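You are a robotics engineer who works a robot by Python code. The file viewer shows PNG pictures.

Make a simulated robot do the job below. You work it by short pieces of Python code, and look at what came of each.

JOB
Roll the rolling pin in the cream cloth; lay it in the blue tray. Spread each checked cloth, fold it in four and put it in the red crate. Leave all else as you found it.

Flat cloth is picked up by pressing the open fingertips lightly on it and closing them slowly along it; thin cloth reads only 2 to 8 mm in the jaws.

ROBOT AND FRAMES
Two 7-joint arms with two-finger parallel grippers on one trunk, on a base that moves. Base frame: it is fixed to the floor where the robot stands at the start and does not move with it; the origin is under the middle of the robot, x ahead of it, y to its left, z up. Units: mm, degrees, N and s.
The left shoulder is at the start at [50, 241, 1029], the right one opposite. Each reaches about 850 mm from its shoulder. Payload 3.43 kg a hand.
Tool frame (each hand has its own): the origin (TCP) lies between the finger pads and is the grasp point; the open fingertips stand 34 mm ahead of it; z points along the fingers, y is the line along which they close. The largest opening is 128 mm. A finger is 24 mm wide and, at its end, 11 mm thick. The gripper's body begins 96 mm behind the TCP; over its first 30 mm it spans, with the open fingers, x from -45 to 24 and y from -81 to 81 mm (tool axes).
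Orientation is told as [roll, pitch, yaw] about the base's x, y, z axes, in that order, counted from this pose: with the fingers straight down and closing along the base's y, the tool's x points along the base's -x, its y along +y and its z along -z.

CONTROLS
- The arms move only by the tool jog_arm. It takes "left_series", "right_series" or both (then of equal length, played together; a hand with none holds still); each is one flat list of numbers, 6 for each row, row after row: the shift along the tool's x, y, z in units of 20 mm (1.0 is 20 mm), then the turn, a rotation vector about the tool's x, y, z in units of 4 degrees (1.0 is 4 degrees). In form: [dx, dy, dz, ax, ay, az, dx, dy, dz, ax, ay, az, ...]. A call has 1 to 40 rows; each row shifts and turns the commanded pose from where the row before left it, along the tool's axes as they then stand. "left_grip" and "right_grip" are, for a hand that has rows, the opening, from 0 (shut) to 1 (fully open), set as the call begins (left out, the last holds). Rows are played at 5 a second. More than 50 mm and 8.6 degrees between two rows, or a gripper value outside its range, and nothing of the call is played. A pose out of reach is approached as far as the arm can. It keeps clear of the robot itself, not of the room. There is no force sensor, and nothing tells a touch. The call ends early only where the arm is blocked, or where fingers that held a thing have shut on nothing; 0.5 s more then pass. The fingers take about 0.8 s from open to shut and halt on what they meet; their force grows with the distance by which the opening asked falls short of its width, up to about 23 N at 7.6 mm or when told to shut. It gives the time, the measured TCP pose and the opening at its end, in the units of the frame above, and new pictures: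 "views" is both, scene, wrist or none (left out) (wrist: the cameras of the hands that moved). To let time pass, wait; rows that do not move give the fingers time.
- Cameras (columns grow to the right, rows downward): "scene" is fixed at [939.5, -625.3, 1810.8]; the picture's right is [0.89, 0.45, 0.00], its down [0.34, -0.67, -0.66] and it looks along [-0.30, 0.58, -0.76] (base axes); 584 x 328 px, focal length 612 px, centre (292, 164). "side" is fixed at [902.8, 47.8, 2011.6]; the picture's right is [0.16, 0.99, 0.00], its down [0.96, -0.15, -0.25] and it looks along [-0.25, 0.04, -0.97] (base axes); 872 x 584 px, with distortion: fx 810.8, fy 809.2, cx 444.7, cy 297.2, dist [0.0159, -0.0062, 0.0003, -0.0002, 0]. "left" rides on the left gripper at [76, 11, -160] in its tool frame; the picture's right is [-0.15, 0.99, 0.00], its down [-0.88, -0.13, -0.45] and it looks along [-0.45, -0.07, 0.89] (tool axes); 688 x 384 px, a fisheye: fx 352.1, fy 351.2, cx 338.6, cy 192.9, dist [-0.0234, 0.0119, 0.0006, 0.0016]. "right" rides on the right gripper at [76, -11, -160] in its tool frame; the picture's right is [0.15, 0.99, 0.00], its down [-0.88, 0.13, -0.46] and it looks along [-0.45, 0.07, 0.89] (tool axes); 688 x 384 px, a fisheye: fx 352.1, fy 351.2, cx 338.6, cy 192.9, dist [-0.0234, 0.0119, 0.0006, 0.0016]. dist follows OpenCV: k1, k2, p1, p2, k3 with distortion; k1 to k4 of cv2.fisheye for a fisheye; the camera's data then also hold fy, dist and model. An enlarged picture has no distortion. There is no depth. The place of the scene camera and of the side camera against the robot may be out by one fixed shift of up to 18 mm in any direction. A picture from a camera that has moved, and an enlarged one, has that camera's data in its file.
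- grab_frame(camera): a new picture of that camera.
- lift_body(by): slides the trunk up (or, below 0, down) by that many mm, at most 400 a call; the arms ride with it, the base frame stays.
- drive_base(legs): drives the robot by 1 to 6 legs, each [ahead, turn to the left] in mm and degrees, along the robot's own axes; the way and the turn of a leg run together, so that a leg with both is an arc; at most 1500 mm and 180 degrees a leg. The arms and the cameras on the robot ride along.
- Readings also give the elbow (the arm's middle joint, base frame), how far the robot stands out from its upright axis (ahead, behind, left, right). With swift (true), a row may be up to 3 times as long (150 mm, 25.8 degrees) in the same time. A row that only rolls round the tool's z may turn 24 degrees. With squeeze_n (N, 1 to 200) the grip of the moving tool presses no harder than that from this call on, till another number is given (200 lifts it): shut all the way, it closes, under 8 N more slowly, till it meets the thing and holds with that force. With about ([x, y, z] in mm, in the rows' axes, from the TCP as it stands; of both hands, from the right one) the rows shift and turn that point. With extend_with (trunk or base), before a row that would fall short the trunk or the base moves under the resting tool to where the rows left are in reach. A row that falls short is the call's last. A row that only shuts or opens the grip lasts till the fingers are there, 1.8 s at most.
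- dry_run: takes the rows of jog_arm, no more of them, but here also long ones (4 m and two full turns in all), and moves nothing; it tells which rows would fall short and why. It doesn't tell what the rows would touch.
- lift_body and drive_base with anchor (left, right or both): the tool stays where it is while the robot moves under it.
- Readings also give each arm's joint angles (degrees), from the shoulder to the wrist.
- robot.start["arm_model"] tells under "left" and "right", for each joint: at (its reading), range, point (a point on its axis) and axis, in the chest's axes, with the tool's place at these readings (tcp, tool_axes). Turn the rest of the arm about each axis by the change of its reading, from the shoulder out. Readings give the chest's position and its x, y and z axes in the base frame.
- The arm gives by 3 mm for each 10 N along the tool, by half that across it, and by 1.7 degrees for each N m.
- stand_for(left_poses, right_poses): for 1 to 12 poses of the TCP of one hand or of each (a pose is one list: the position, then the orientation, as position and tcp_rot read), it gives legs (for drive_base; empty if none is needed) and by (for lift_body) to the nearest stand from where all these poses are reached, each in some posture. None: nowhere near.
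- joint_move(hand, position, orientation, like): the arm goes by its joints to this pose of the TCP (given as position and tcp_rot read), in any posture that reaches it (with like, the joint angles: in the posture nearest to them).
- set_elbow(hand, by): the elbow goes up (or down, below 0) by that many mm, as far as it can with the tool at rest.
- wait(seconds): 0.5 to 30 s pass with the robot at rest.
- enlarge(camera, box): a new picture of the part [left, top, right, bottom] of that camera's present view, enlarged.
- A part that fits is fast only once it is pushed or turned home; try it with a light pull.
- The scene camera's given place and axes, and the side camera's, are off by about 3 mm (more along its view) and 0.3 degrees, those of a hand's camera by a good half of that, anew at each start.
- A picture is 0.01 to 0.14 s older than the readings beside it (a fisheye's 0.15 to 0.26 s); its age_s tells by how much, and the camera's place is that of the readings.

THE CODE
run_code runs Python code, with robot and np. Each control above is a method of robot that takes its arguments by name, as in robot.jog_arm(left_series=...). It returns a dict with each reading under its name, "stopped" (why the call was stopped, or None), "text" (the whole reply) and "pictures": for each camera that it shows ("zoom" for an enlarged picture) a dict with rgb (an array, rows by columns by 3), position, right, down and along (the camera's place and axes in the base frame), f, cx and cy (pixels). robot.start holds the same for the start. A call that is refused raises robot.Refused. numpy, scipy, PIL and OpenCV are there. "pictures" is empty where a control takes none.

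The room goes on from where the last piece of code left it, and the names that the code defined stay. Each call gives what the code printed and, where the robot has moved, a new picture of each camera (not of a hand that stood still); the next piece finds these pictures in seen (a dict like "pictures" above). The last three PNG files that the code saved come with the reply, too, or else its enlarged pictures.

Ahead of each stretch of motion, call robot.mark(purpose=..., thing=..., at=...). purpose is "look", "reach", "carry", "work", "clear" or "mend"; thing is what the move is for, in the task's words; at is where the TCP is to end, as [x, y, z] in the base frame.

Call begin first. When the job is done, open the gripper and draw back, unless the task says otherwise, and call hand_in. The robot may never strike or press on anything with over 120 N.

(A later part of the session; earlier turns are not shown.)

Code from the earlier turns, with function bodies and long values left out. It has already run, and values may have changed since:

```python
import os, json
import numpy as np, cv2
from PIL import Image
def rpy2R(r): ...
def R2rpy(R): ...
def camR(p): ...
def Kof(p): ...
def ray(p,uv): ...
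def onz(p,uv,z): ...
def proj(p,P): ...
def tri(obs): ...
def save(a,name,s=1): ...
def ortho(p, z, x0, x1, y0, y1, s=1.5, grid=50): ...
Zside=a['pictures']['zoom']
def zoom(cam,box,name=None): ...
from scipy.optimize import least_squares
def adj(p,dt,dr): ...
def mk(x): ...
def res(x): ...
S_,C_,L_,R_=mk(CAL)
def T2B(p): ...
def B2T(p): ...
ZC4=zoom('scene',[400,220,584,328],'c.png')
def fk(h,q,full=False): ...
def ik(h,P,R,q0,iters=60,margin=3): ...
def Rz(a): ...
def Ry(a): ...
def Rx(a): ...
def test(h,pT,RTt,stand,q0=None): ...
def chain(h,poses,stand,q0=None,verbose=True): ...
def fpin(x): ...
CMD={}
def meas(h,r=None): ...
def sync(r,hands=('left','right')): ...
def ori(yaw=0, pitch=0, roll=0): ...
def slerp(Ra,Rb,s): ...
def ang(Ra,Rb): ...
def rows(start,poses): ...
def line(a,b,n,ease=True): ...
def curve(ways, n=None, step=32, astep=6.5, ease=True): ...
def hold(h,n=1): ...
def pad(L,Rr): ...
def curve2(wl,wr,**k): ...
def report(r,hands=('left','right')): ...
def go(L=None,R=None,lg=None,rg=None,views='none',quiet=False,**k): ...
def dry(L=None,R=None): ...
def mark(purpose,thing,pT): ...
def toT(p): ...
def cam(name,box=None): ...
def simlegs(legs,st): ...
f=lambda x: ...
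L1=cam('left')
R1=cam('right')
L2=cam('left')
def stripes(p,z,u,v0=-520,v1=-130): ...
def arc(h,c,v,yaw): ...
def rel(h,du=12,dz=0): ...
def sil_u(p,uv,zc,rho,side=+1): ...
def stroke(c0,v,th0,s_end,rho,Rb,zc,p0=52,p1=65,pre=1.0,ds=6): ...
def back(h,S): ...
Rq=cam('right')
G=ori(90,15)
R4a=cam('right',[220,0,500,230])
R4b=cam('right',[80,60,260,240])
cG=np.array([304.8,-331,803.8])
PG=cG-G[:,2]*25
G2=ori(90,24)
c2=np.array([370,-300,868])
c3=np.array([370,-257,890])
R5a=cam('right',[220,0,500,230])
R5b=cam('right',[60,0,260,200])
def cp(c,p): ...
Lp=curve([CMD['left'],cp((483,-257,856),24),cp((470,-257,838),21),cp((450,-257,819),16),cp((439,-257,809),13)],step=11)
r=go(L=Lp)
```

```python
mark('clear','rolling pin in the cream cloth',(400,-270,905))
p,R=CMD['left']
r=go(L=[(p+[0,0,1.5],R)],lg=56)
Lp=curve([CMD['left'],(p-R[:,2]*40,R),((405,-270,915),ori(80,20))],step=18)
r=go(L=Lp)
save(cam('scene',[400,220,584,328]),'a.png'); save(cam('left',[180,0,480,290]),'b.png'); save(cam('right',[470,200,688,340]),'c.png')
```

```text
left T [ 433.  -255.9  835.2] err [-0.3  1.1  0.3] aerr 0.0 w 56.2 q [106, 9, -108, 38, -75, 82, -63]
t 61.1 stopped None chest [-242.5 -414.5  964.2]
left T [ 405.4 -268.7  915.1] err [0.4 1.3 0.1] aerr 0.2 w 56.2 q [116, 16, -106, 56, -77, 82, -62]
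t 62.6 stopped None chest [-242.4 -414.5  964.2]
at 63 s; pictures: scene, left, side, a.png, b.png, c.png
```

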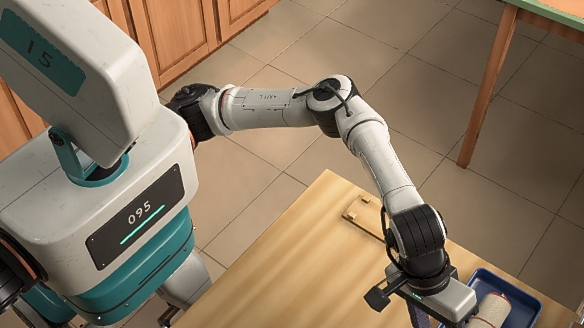

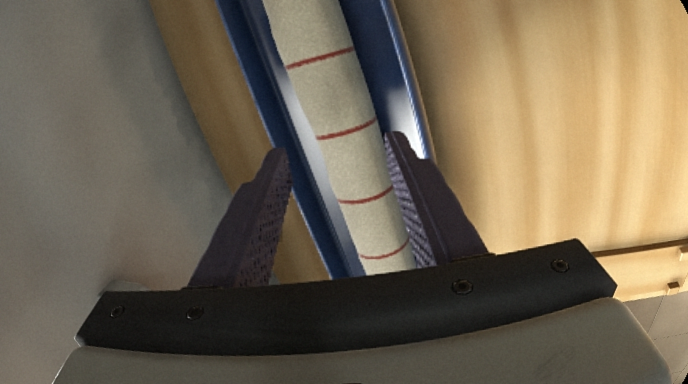

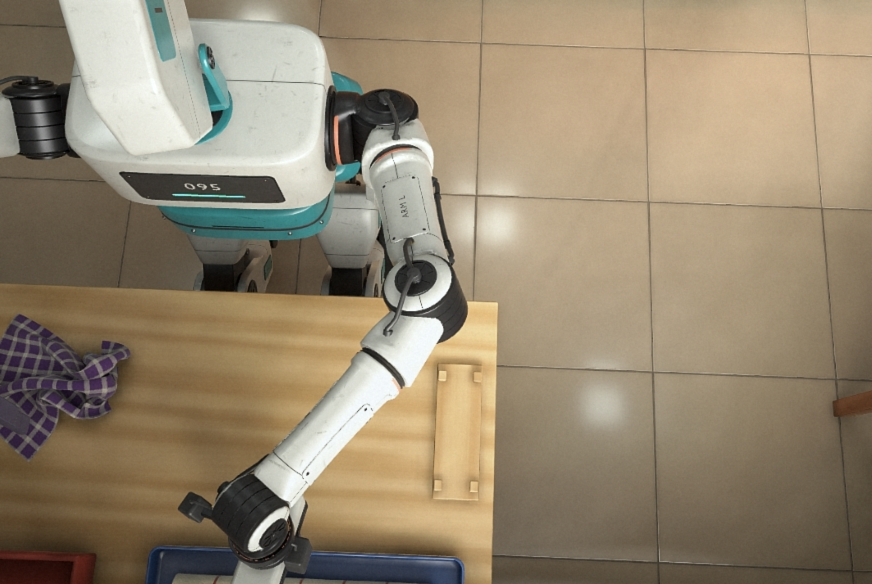

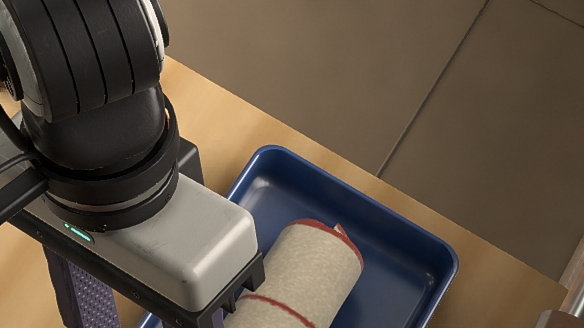

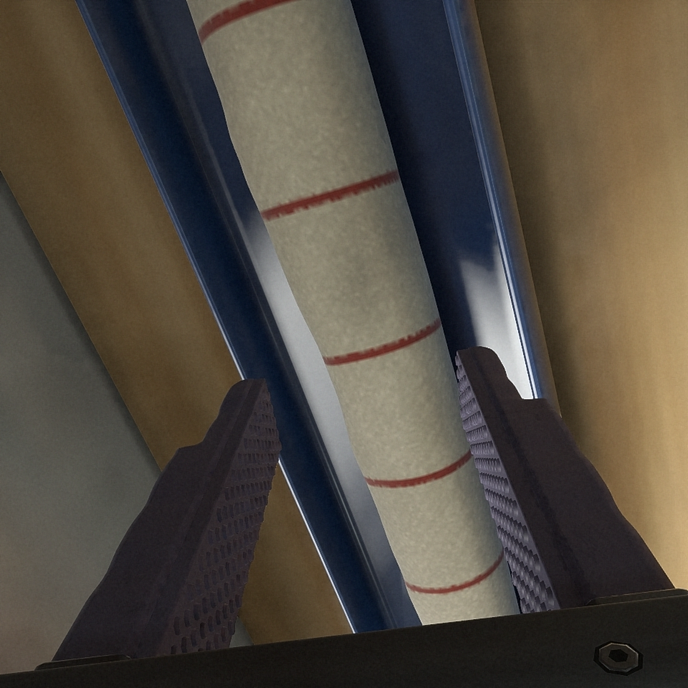

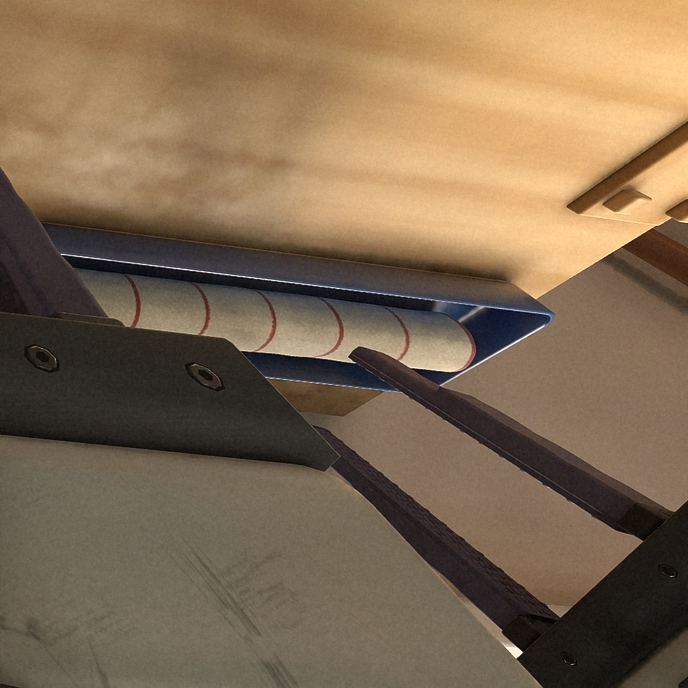

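```python
print(sorted(os.listdir('pics'))[-40:])
im=Rq['rgb'][280:384,0:110]; save(im,'a.png',6)
for uv in [(25,320),(15,340)]: print(Rq['position'],ray(Rq,uv)*100)
save(np.hstack([ortho(R4a,786,10,310,-800,-530,s=2.4,grid=25),ortho(R5a,786,10,310,-800,-530,s=2.4,grid=25)]),'b.png')
save(np.hstack([ortho(R4b,786,100,400,-980,-730,s=2.4,grid=25),ortho(R5b,786,100,400,-980,-730,s=2.4,grid=25)]),'c.png')
```

```text
['112_zoom.json', '112_zoom.png', '113_right.json', '113_right.png', '114_zoom.json', '114_zoom.png', '115_zoom.json', '115_zoom.png', '116_left.json', '116_left.png', '116_right.json', '116_right.png', '116_scene.json', '116_scene.png', '116_side.json', '116_side.png', '119_zoom.json', '119_zoom.png', '120_left.json', '120_left.png', '120_right.json', '120_right.png', '120_scene.json', '120_scene.png', '120_side.json', '120_side.png', '123_zoom.json', '123_zoom.png', '124_zoom.json', '124_zoom.png', '125_zoom.json', '125_zoom.png', '126_left.json', '126_left.png', '126_right.json', '126_right.png', '126_scene.json', '126_scene.png', '126_side.json', '126_side.png']
[ 155.4 -438.5  832.2] [[ 59.5 -67.8  43.2]]
[ 155.4 -438.5  832.2] [[ 55.3 -68.5  47.4]]
at 63 s; pictures: a.png, b.png, c.png
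```

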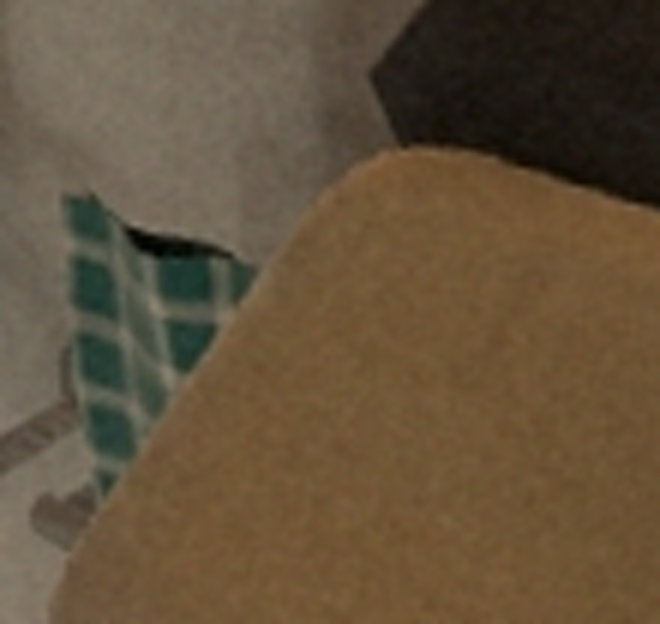

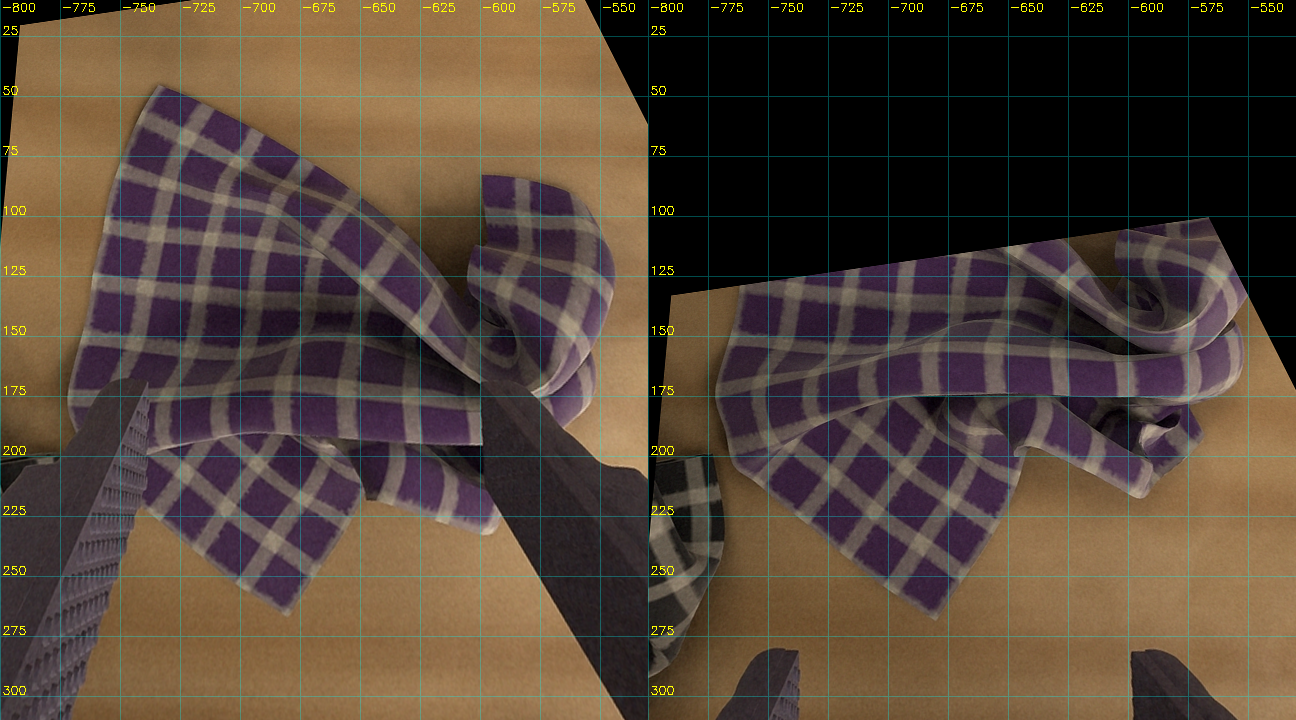

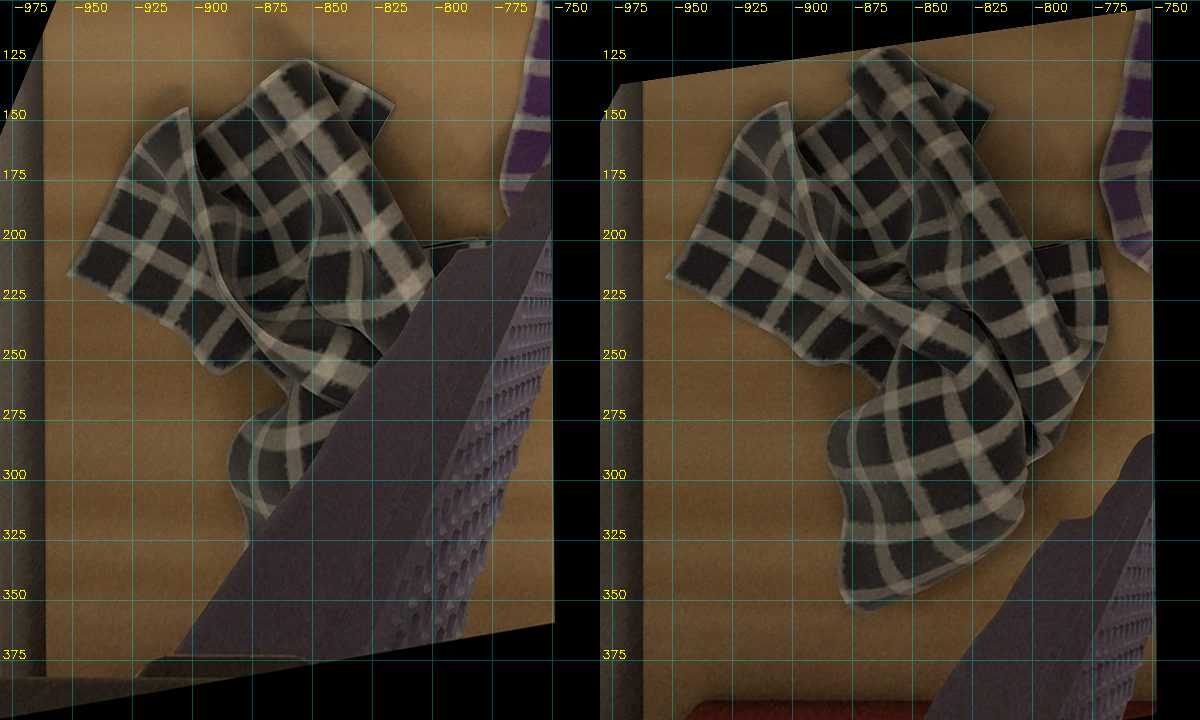

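```python
print('wall base',onz(L1,[(560,190),(620,178)],0), onz(L2,[(480,180),(560,168)],0))
print('shirt',tri([(R4b,(47,520)),(R5b,(90,452))]))
print('E',tri([(R4b,(147,368)),(R5b,(169,280))]))
print('F',tri([(R4b,(496,242)),(R5b,(497,123))]))
print('b ridge end',tri([(R4b,(232,205)),(R5b,(235,68))]))
print('b fold',tri([(R4b,(362,166)),(R5b,(348,0))]))
print('B',tri([(R4a,(249,595)),(R5a,(273,412))]))
print('A',onz(R4a,(171,116),785), onz(toT(S_(Zside)),(32,110),785), onz(toT(S_(Zside)),(47,357),785))
print('C',tri([(R4a,(499,280)),(toT(S_(Zside)),(171,154))]))
print('nb edge',onz(R5b,[(32,0),(300,620)],781),onz(R5b,[(0,30),(265,688)],800))
for pts,z in [([(0,30),(265,688)],z) for z in (790,810,830)]: print(z,onz(R5b,pts,z)[:,1],onz(R1,[(18,80),(35,200)],z)[:,1])
save(cam('right',[40,130,440,300]),'a.png'); save(cam('side',[0,300,150,470]),'b.png')
```

```text
wall base [[ 668.2  656.5    0. ]
 [ 654.4 1034.     0. ]] [[671.8 364.1   0. ]
 [667.4 705.    0. ]]
shirt (array([  296.2, -1017. ,   789.2]), [0.0, 0.0])
E (array([ 216.2, -954.3,  783.7]), [0.2, 0.2])
F (array([ 145.1, -816.7,  783.5]), [0.2, 0.2])
b ridge end (array([ 141.9, -897.8,  791.5]), [0.1, 0.1])
b fold (array([ 118.9, -848.9,  800.9]), [1.1, 1.1])
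B (array([ 269.5, -679.8,  782.4]), [0.4, 0.4])
A [  45.6 -733.7  785. ] [  47.8 -733.   785. ] [ 267.6 -682.4  785. ]
C (array([  83.6, -599.5,  786. ]), [0.4, 0.4])
nb edge [[ 133.8 -965.6  781. ]
 [ 387.9 -959.2  781. ]] [[ 142.1 -962.3  800. ]
 [ 423.8 -976.9  800. ]]
790 [-972.  -987.1] [-957.5 -964.4]
810 [-952.7 -966.7] [-932.8 -939.4]
830 [-933.3 -946.4] [-908.2 -914.3]
at 63 s; pictures: a.png, b.png
```

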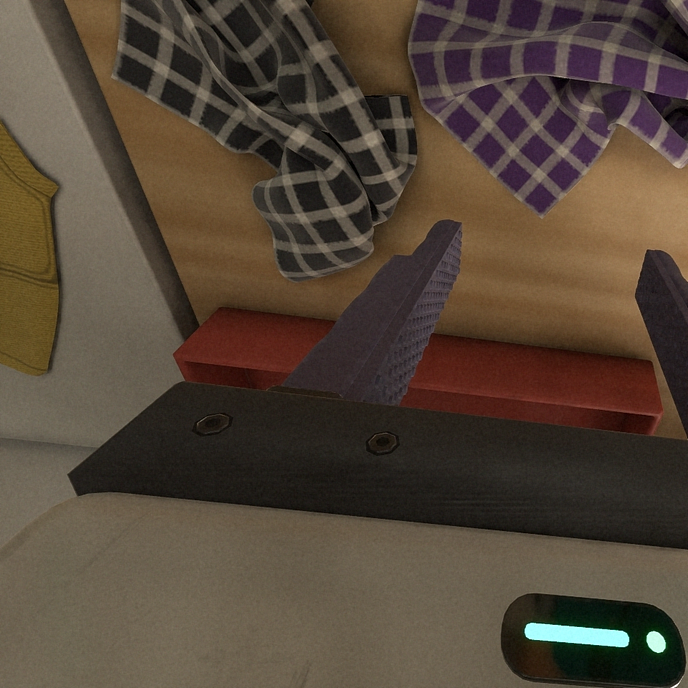

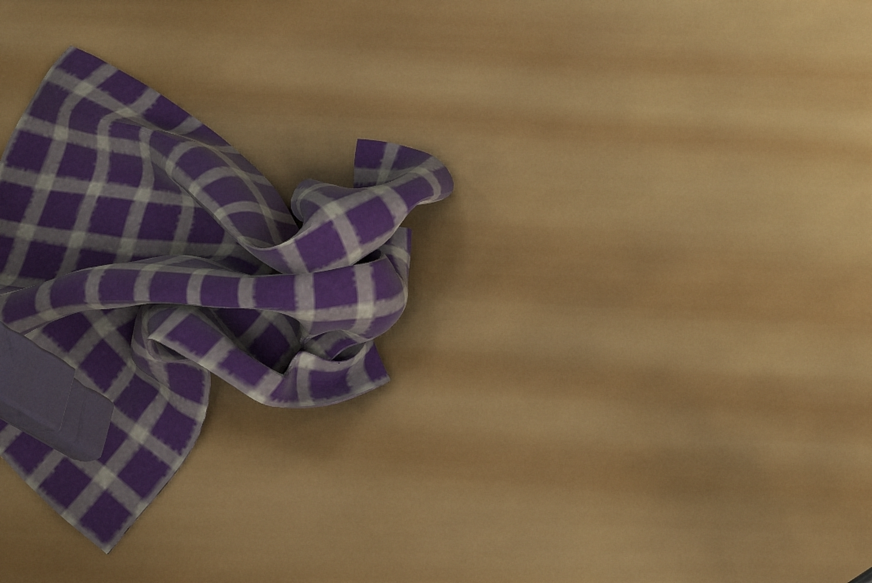

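```python
import glob
fs=sorted(glob.glob('pics/*_right.png')+glob.glob('pics/*_left.png'))
print(json.load(open(fs[-1].replace('.png','.json'))))
def loadp(f):
    d=json.load(open(f.replace('.png','.json'))); d['rgb']=np.array(Image.open(f).convert('RGB')); return toT(d)
W=np.array([668,-1000,1230.]); outs=[]
for f in fs:
    try: p=loadp(f)
    except Exception as e: print(f,e); break
    uv=proj(p,W)
    if -20<uv[0]<700 and 0<uv[1]<400: print(f,uv,p['position']); outs.append(p)
def wallview(p,s=0.6):
    vs=np.arange(-500,-1500,-1/s); zs=np.arange(1600,780,-1/s); Zz,V=np.meshgrid(zs,vs,indexing='ij')
    uv=proj(p,np.c_[np.full(V.size,655),V.ravel(),Zz.ravel()]).astype(np.float32)
    return cv2.remap(np.ascontiguousarray(p['rgb']),uv[:,0].reshape(V.shape),uv[:,1].reshape(V.shape),cv2.INTER_CUBIC)
ims=[wallview(p,0.45) for p in outs]
while len(ims)%3: ims.append(np.zeros_like(ims[0]))
save(np.vstack([np.hstack(ims[i:i+3]) for i in range(0,min(len(ims),12),3)]),'a.png')
```

```text
{'position': [588.8, -513.3, 1082.8], 'right': [0.0523, 0.9984, -0.0247], 'down': [0.8, -0.0271, 0.5994], 'along': [0.5978, -0.0511, -0.8001], 'f': 352.1, 'cx': 338.6, 'cy': 192.9, 'fy': 351.2, 'dist': [-0.0234, 0.0119, 0.0006, 0.0016], 'model': 'fisheye', 'age_s': 0.187}
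pics/074_left.png [ 89.  397.5] [ -13.8 -218.   890.7]
pics/074_right.png [ 59.5 355.1] [ -16.9 -438.1  891.8]
pics/077_left.png [ 80.8 372. ] [  74.1 -217.4  829.6]
pics/077_right.png [ 56.9 323.6] [  71.9 -438.1  830.4]
pics/080_left.png [ 66.2 390.1] [ 144.6 -217.2  814.1]
pics/080_right.png [ 38.3 341.7] [ 141.9 -438.2  815.1]
pics/086_right.png [ 39.3 355.3] [  53.9 -439.3  901.9]
pics/089_left.png [ 60.4 385. ] [ 156.7 -217.7  832.5]
pics/089_right.png [ 33.4 333.6] [ 155.4 -438.5  832.2]
pics/090_left.png [ 60.4 385. ] [ 156.7 -217.7  832.5]
pics/091_right.png [ 33.4 333.6] [ 155.4 -438.5  832.2]
at 63 s; pictures: a.png
```

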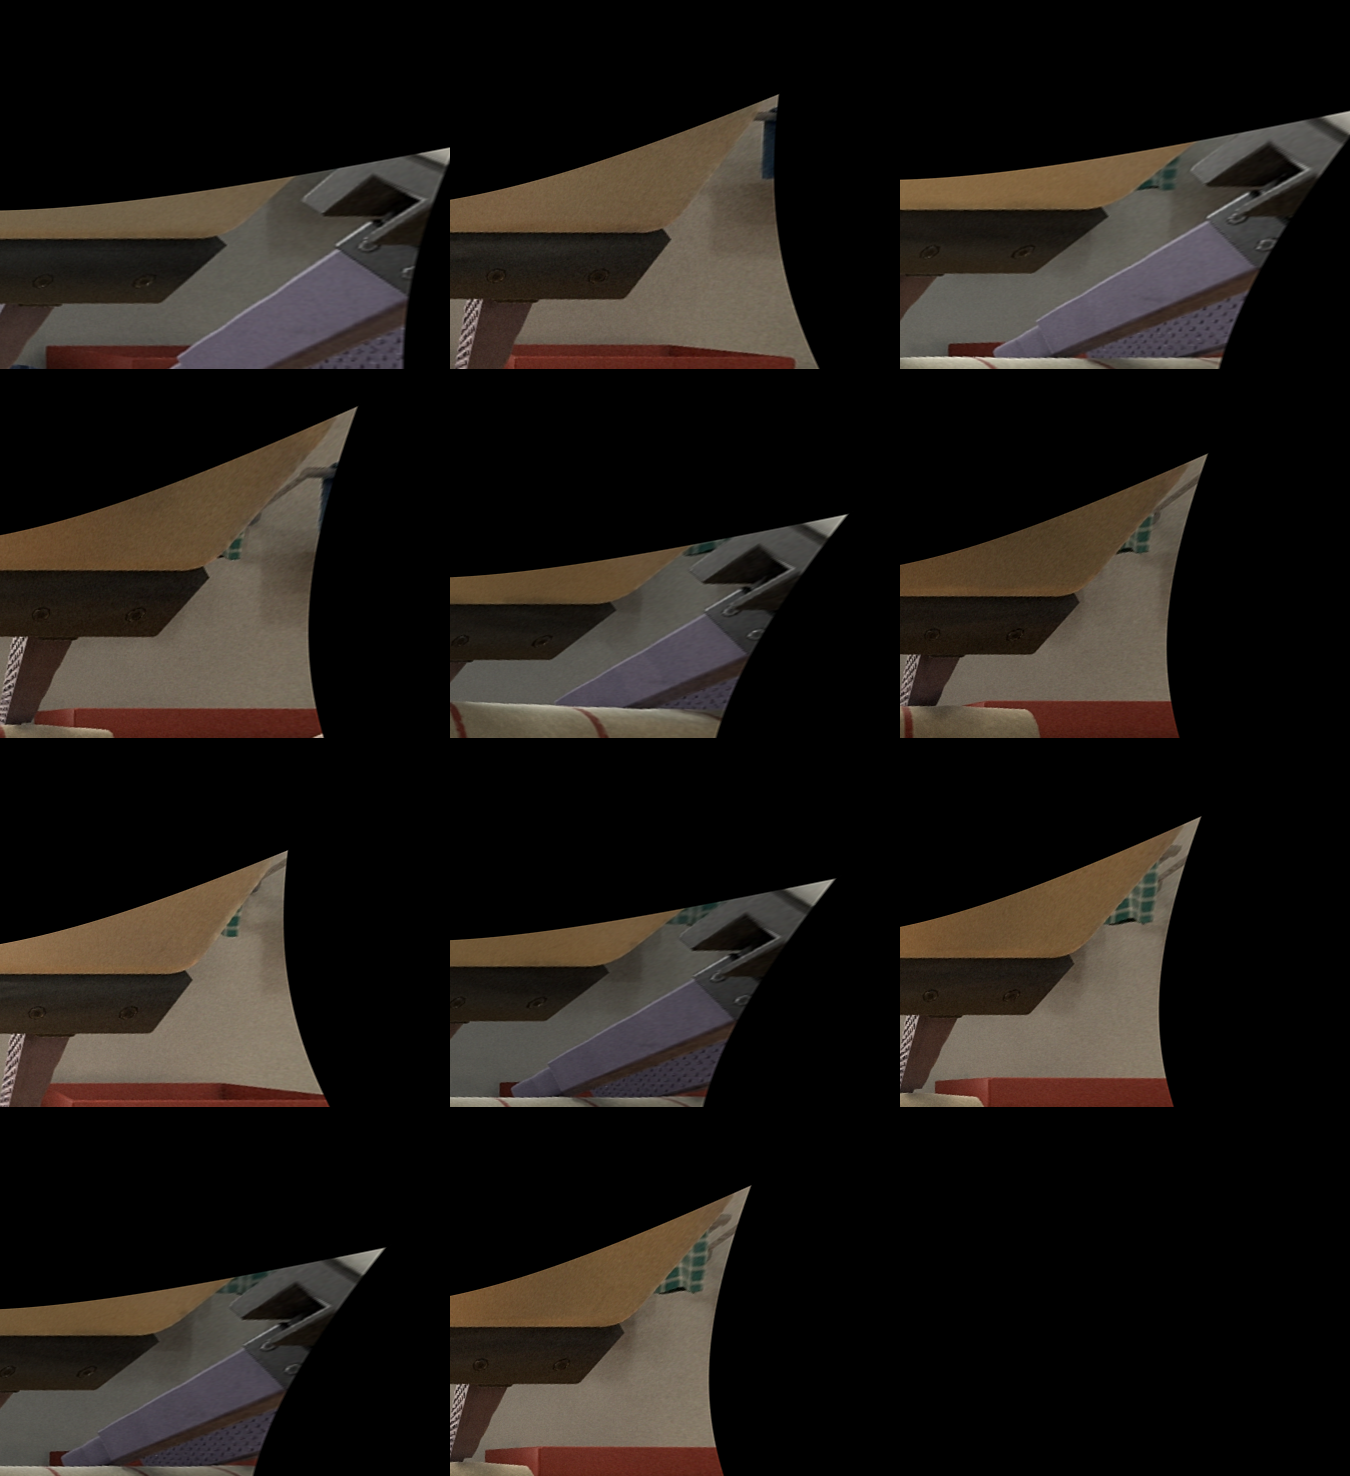

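```python
obs=[(outs[2],(-1111,1178)),(outs[3],(-1040,1176)),(outs[8],(-1062,1187)),(outs[5],(-1051,1191)),(outs[6],(-1029,1158))]
print(tri([(p,proj(p,(655,v,z))) for p,(v,z) in obs]))
# plan the shift of the stand
def f(x): return (simlegs([[-x[0],38],[0,-86],[x[1],0],[110,47.5]],(-242.4-4,-414.5,0.5))-[-246,-640,0])[:2]
o=least_squares(f,[200,130]); print(o.x,o.fun)
st=(-235,-640,964)
chain('left',[('A',(60,-720,815),ori(45)),('hold',(250,-440,1080),ori(0)),('near',(50,-440,815),ori(45)),('far',(330,-440,815),ori(45)),('F',(145,-816,815),ori(0))],st)
chain('right',[('B',(255,-685,815),ori(-45)),('hold',(250,-700,1080),ori(0)),('near',(50,-700,815),ori(-45)),('far',(330,-700,815),ori(-45)),('E',(216,-940,815),ori(0)),('crate',(420,-640,830),ori(-90,0)),('crate',(480,-830,830),ori(0,20))],st);
```

```text
(array([ 525.3, -903. , 1098.8]), [4.7, 2.3, 3.2, 4.4, 4.2])
[215.9 151.5] [-0. -0.]
left A [ 125.1   -2.6 -102.7  102.5  -56.9   71.1  -39.6] 0.0 0.0 elbow [  70.2 -432.3 1137.9]
left hold [ 139.6   20.4 -114.    54.3  -49.8  112.  -147.6] 6.0 1.5 elbow [  13.9 -308.1 1184.7]
left near [ 131.1   55.5 -112.3  138.5  -65.7   82.2  -58.3] 0.0 0.0 elbow [ -36.2 -153.8 1083.5]
left far [ 108.5   28.5 -106.    69.6  -72.4   89.4  -96.4] 0.0 0.0 elbow [  83.6 -267.6 1048.2]
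left F [109.4 -19.6 -95.6  63.9 -68.3  87.5 -98. ] 0.0 0.0 elbow [  84.9 -521.4 1056.8]
right B [ 111.7   14.8 -105.2   81.1  -67.7   84.6  -72.6] 0.0 0.0 elbow [  99.9 -941.7 1072. ]
right hold [ 135.7    0.1 -109.6   39.1  -46.2  112.  -139.6] 8.7 2.1 elbow [  36.5 -863.  1181. ]
right near [ 133.4   21.9 -111.1  126.7  -57.2   66.4  -44.8] 0.0 0.0 elbow [  34.2 -979.3 1161.1]
right far [ 108.2    8.1 -107.1   58.   -67.2   87.8  -88.2] 0.0 0.0 elbow [ 111.  -905.9 1054.9]
right E [ 113.4   57.4 -104.5  102.1  -76.7   92.7 -136.5] 0.0 0.0 elbow [  -14.7 -1131.9  1032.3]
right crate [ 102.9  -11.9 -103.9   20.   -68.7   93.6  -59. ] 43.4 3.2 elbow [ 107.8 -798.  1025.9]
right crate [  45.6  -20.  -117.7    5.   -95.1   92.8 -169. ] 582.5 67.9 elbow [  12.4 -758.5  757.9]
at 63 s; pictures: none, as the robot has not moved
```

```python
Rlook=Rz(-20)@ori(0,80)
wr=[CMD['right'],((225,-690,985),Rlook)]
wl=[CMD['left'],((300,-330,950),ori(52,8))]
Lp,Rp=curve2(wl,wr,astep=7); print(len(Lp)); d=dry(Lp,Rp)
if 'every row is in reach' in d['text']:
    mark('look','red crate',(225,-690,985))
    r=go(Lp,Rp,lg=30,rg=60)
    R6=cam('right'); save(np.rot90(R6['rgb'],2),'a.png',1.8)
```

```text
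11
right hand would fall short: row 10, 11 (row 10: joint 4 at its end (1 is at the shoulder); short by 3.0 mm and 6.0 degrees; the last pose is in reach with the trunk moved by -50.0 mm; with extend_with the robot looks for a place from which the rows are in reach)
at 63 s; pictures: scene, side
```

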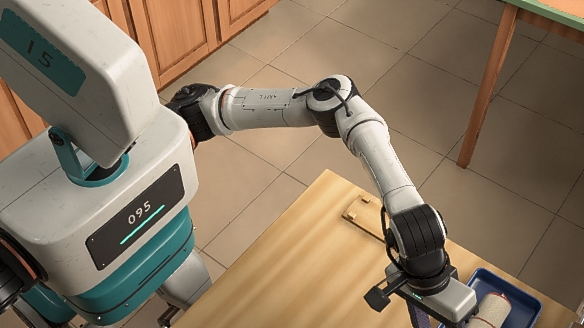

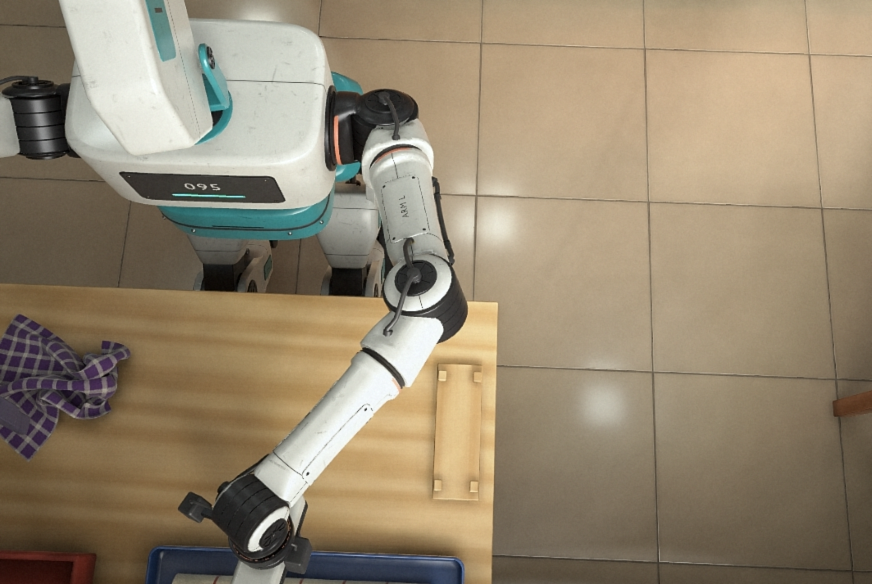

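```python
Rlook=Rz(-15)@ori(0,78)
wr=[CMD['right'],((255,-690,1030),Rlook)]
Lp,Rp=curve2(wl,wr,astep=7); print(len(Lp)); d=dry(Lp,Rp)
if 'every row is in reach' in d['text']:
    mark('look','red crate',(255,-690,1030))
    r=go(Lp,Rp,lg=30,rg=60)
    R6=cam('right'); save(np.rot90(R6['rgb'],2),'a.png',1.8)
```

```text
11
every row is in reach
left T [ 299.3 -329.1  949.9] err [-0.7  0.9 -0.1] aerr 0.2 w 30.2 q [121, 14, -100, 66, -68, 95, -78]
right T [ 254.7 -690.2 1030. ] err [-0.3 -0.2 -0. ] aerr 0.3 w 59.9 q [144, 59, -118, 139, -137, 86, -85]
t 65.2 stopped None chest [-242.5 -414.5  964.4]
at 65 s; pictures: scene, right, left, side, a.png
```

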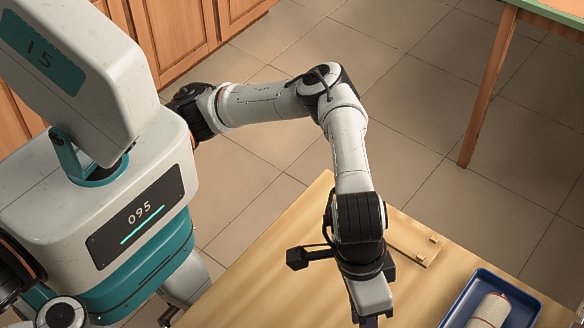

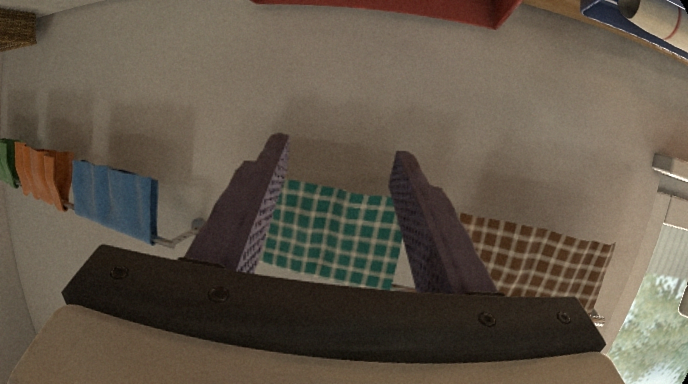

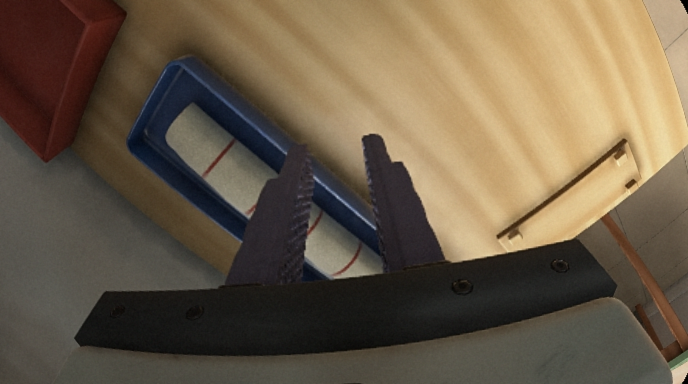

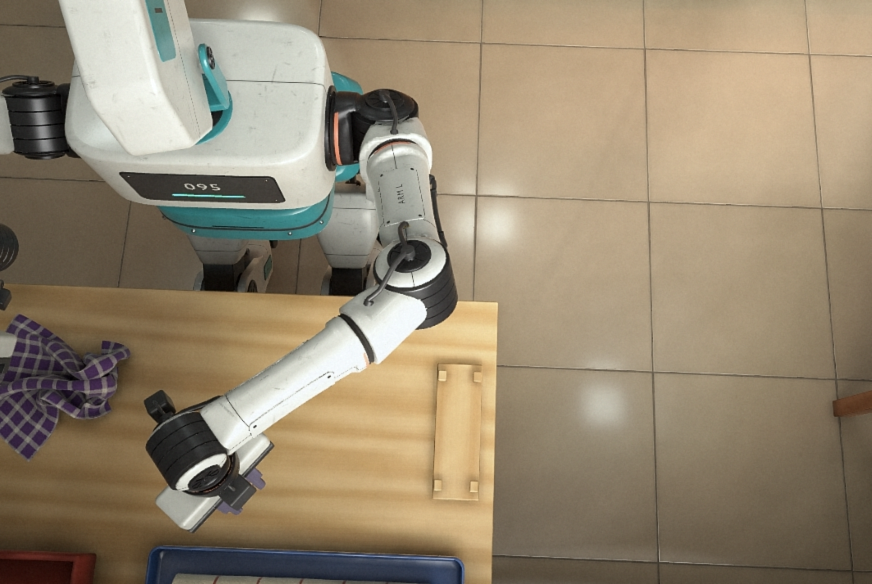

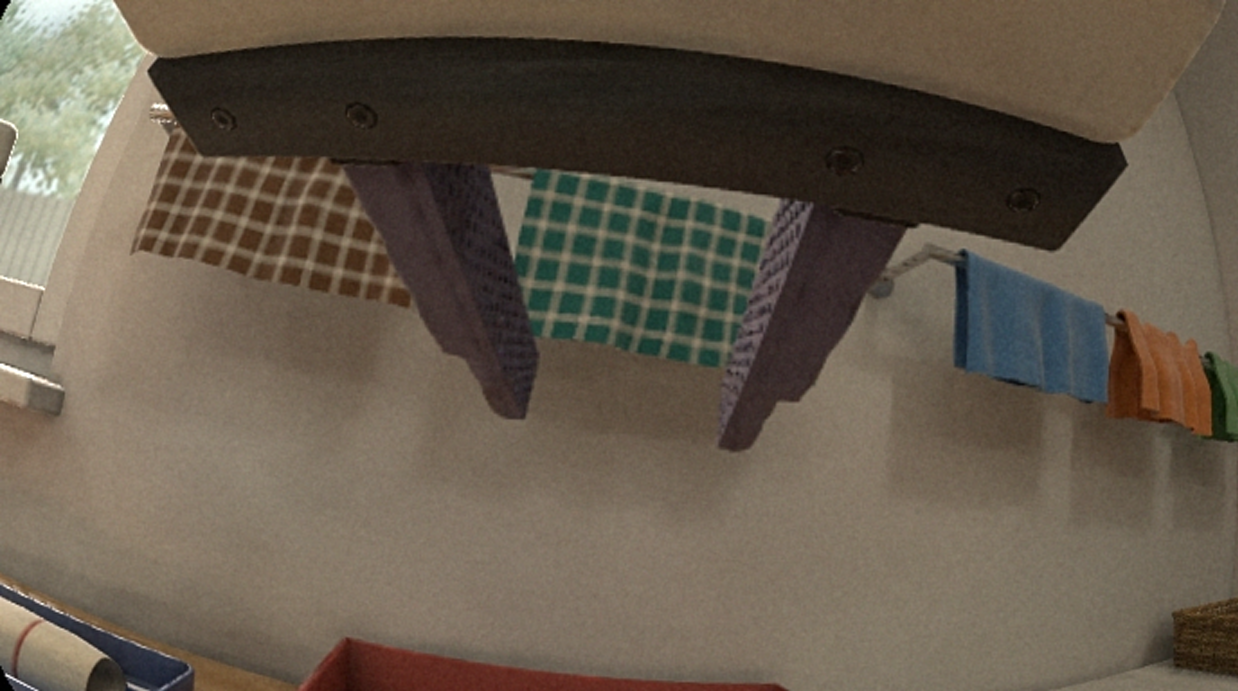

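```python
W1=cam('right',[250,160,420,310]); W2=cam('right',[440,190,640,340]); W3=cam('right',[0,120,220,270])
save(np.rot90(W1['rgb'],2),'a.png'); save(np.rot90(W2['rgb'],2),'b.png'); save(np.rot90(W3['rgb'],2),'c.png')
def onu(p,uv,u):
    d=ray(p,uv); o=np.array(p['position']); return o+d*((u-o[0])/d[:,0])[:,None]
for u in (525,580): print(onu(R6,[(288,179),(392,196),(389,289),(264,262),(461,213),(614,243),(595,318),(158,179),(152,243),(74,159)],u))
print(onu(R6,[(198,226)],665))
```

```text
[[  525.   -814.   1101.1]
 [  525.   -672.2  1096.8]
 [  525.   -650.4  1229.5]
 [  525.   -839.4  1234.8]
 [  525.   -579.7  1101.2]
 [  525.   -335.   1100.2]
 [  525.   -313.3  1223.6]
 [  525.  -1047.8  1143.4]
 [  525.  -1066.3  1265.6]
 [  525.  -1306.6  1145.5]]
[[  580.   -833.8  1115.1]
 [  580.   -674.3  1110.2]
 [  580.   -649.8  1259.5]
 [  580.   -862.4  1265.5]
 [  580.   -570.2  1115.1]
 [  580.   -294.9  1114.1]
 [  580.   -270.5  1252.9]
 [  580.  -1096.8  1162.7]
 [  580.  -1117.6  1300.1]
 [  580.  -1388.   1165. ]]
[[  665.  -1057.5  1274.4]]
at 65 s; pictures: a.png, b.png, c.png
```

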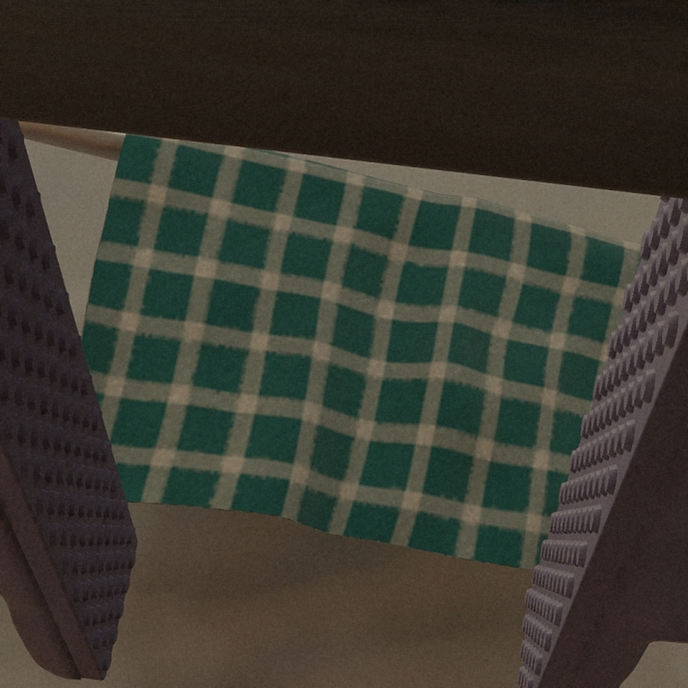

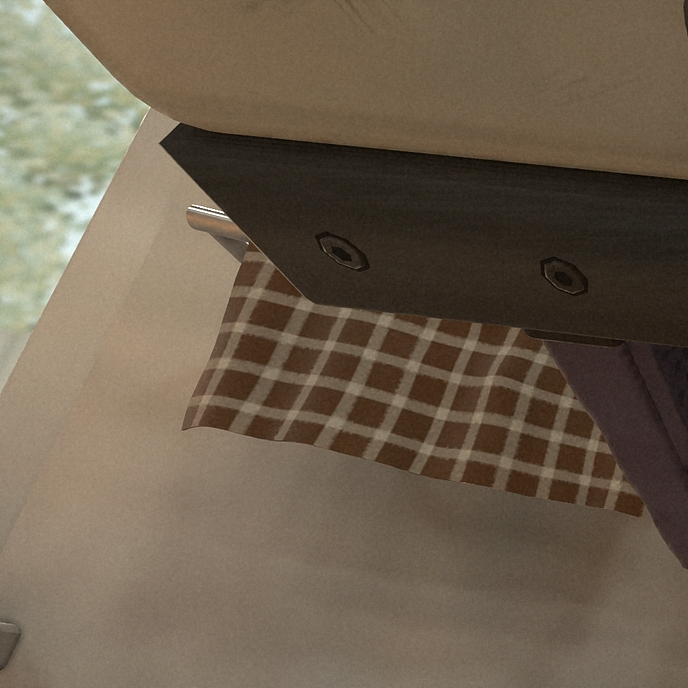

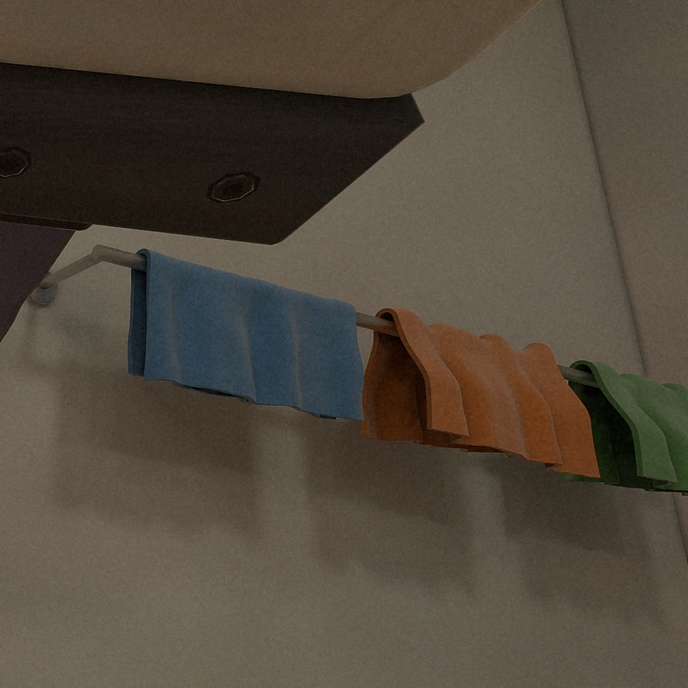

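```python
print('rail end',tri([(W2,(688-188,688-213)),(toT(C_(ZC4)),(580,295))]))
print('brown corner',tri([(W2,(688-247,688-246)),(toT(C_(ZC4)),(545,312))]))
for st in [(-222,-660,1100)]:
    chain('left',[('B',(258,-685,815),ori(52)),('hold',(310,-440,1110),ori(0,15,10)),('laid',(310,-715,815),ori(0)),('fold',(310,-470,818),ori(0)),('mid',(190,-478,815),ori(90,0,-18)),('crate0',(530,-605,955),ori(90,45,-18)),('crate1',(422,-605,826),ori(90,6,-18)),('crate1b',(422,-753,826),ori(90,6,-18))],st)
    chain('right',[('A',(58,-722,815),ori(-16)),('hold',(65,-440,1110),ori(0,0,20)),('laid',(65,-715,815),ori(0)),('fold',(65,-470,818),ori(0)),('mid',(190,-588,815),ori(-90,0,18)),('crate0',(530,-715,955),ori(-90,45,18)),('crate1',(422,-715,826),ori(-90,6,18)),('crate1b',(422,-863,826),ori(-90,6,18))],st)
```

```text
rail end (array([ 523.4, -304.9, 1220.9]), [11.3, 11.3])
brown corner (array([ 524.2, -325.7, 1217.8]), [0.3, 0.3])
left B [  98.2    2.5 -111.1   75.1  -76.2   72.4  -59.1] 0.0 0.0 elbow [ 136.4 -423.8 1136.9]
left hold [ 128.2   32.3 -103.9   82.3  -77.3   98.6 -135.3] 0.0 0.0 elbow [  45.2 -269.7 1264.5]
left laid [  91.3   -7.3 -104.4   51.   -79.8   79.6 -122.8] 0.0 0.0 elbow [ 133.1 -477.2 1101.8]
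left fold [  92.4   33.5 -102.1   81.9  -86.5   79.6 -132.1] 0.0 0.0 elbow [  97.3 -264.2 1106.9]
left mid [ 86.3  57.5 -97.  113.7 -85.3  66.7 -36.2] 0.0 0.0 elbow [  10.8 -168.1 1085.7]
left crate0 [  92.3   14.6  -91.6   58.4 -113.8   48.8  -28.7] 0.0 0.0 elbow [ 132.8 -360.2 1111.5]
left crate1 [ 83.4   9.7 -85.9  42.7 -84.4  72.5 -58.3] 0.0 0.0 elbow [ 135.  -386.4 1065.9]
left crate1b [ 84.1 -20.  -85.2   5.  -83.6  71.7 -64.5] 29.9 2.3 elbow [ 111.2 -543.6 1072.5]
right A [ 100.3   22.2 -109.8  129.7  -92.7   71.8  -57.7] 0.0 0.0 elbow [  118.7 -1000.7  1145.9]
right hold [122.1 -12.9 -76.7  76.2 -62.4  81.7 -84.1] 0.0 0.0 elbow [  77.9 -812.9 1262.1]
right laid [ 102.4   20.3 -111.5  127.6  -91.    69.4  -74.7] 0.0 0.0 elbow [ 119.9 -991.  1156.8]
right fold [ 89.7 -20.  -98.2  79.8 -88.8  81.9 -78. ] 20.0 2.3 elbow [ 112.5 -776.5 1095.7]
right mid [ 84.2  13.6 -94.3  95.8 -93.7  67.1  -7.9] 0.0 0.0 elbow [ 132.3 -954.6 1067.9]
right crate0 [  92.7   14.6  -92.6   58.4 -113.1   48.4  -28.5] 0.0 0.0 elbow [ 132.8 -959.8 1113.7]
right crate1 [ 83.6   9.7 -86.4  42.6 -84.   72.4 -58.3] 0.0 0.0 elbow [ 135.2 -933.6 1066.8]
right crate1b [ 82.8  27.2 -84.8  48.5 -81.2  75.3 -70.2] 0.0 0.0 elbow [  110.8 -1025.1  1066.1]
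at 65 s; pictures: none, as the robot has not moved
```

```python
def f(x): return (simlegs([[-x[0],38],[0,-86],[x[1],0],[150,47.5]],(-246.4,-414.5,0.5))-[-232,-652,0])[:2]
o=least_squares(f,[200,130]); print(o.x,o.fun)
LEGS=[[-o.x[0],38],[0,-86],[o.x[1],0],[150,47.5]]
st=(-246.4,-414.5,0.5)
for l in LEGS: st=simlegs([l],st); print(st)
mark('reach','purple checked cloth',(258,-685,815))
r=robot.drive_base(legs=[[float(a),float(b)] for a,b in LEGS]); sync(r); report(r); print(r['robot x, y, heading'], r['stands out'])
R7=cam('right'); save(np.rot90(R7['rgb'],2),'a.png',1.8)
```

```text
[230.7 139.9] [-0.  0.]
[-459.9 -490.1   38.5]
[-459.9 -490.1  -47.5]
[-365.4 -593.3  -47.5]
[-232. -652.    0.]
left T [ 313.2 -569.4  949.4] err [0. 0. 0.] aerr 0.0 w 30.2 q [121, 14, -100, 66, -68, 95, -78]
right T [ 265.8 -930.  1030.2] err [0. 0. 0.] aerr 0.0 w 59.9 q [143, 59, -118, 139, -137, 86, -85]
t 74.3 stopped None chest [-229.2 -652.   964.4]
[250.8, -407.9, -11.2] [600.0, 280.0, 370.0, 560.0]
at 74 s; pictures: scene, right, left, side, a.png
```

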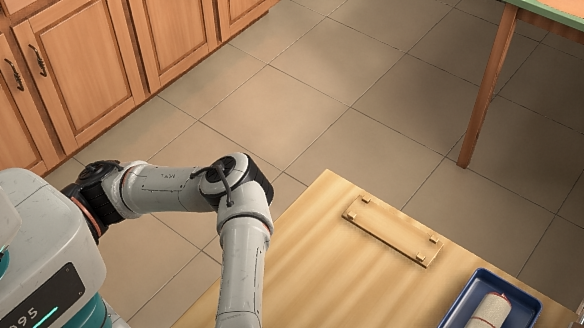

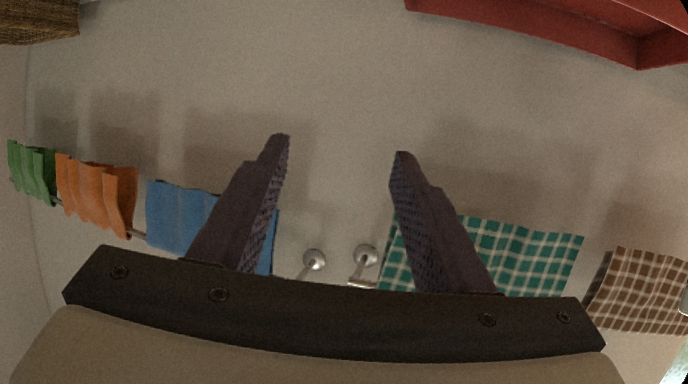

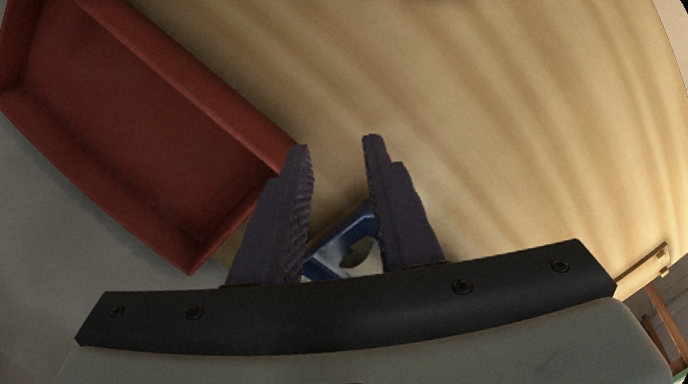

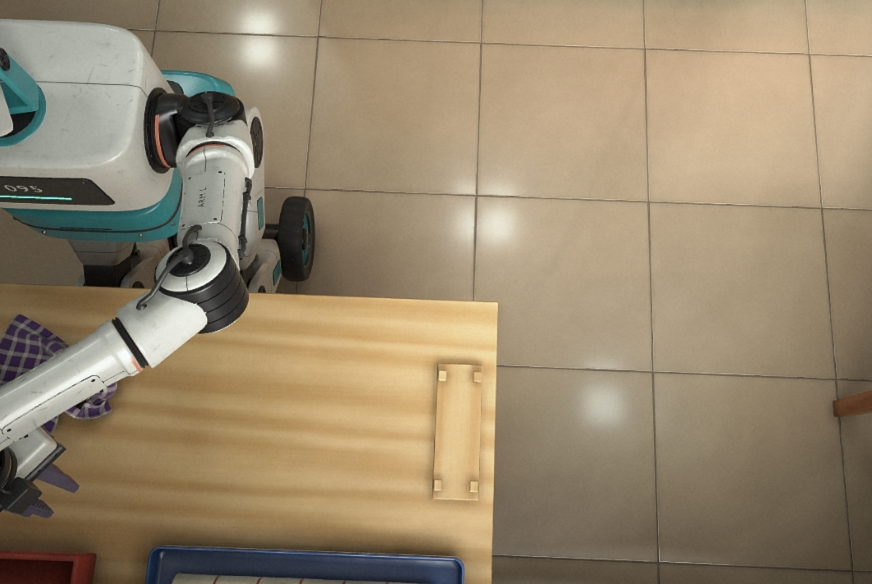

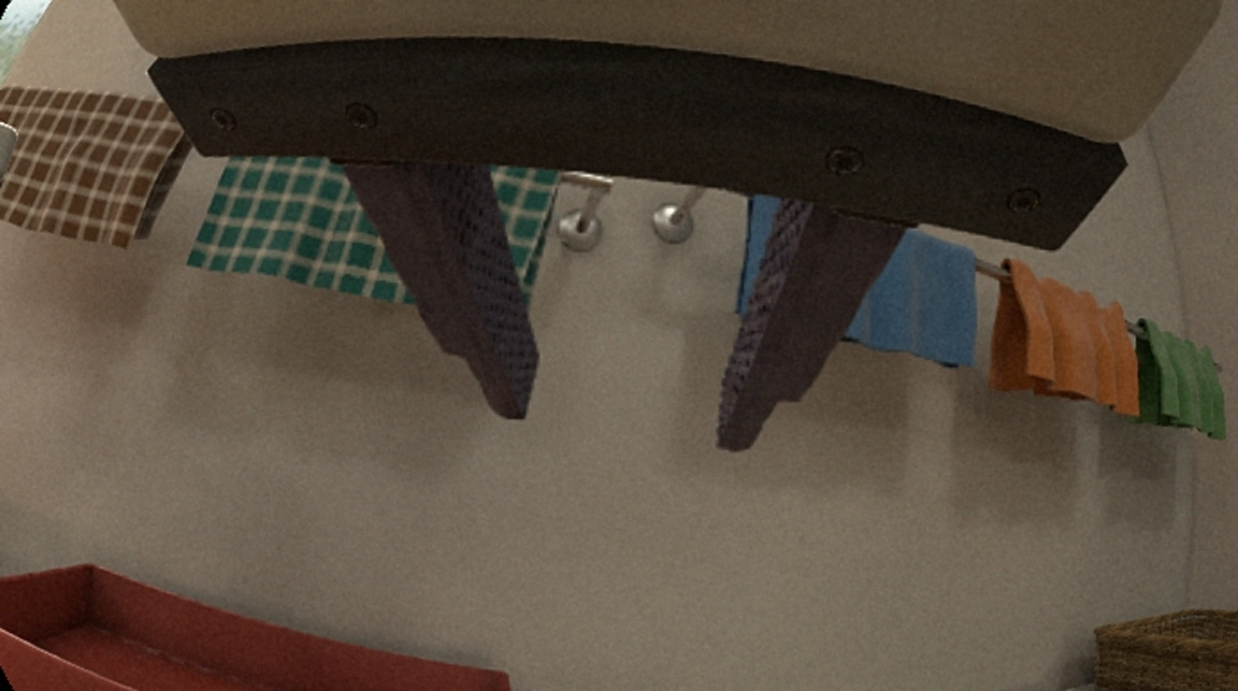

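```python
W4=cam('right',[550,215,688,350]); W5=cam('right',[330,190,530,320]); L7=cam('left'); K1=cam('left',[0,0,310,290])
save(np.hstack([np.rot90(W4['rgb'],2),np.rot90(W5['rgb'],2)]),'a.png'); save(K1,'b.png')
save(np.vstack([ortho(L7,848,360,620,-960,-500,s=2,grid=20),ortho(L7,790,360,620,-960,-500,s=2,grid=20)]),'c.png')
```

```text
at 74 s; pictures: a.png, b.png, c.png
```

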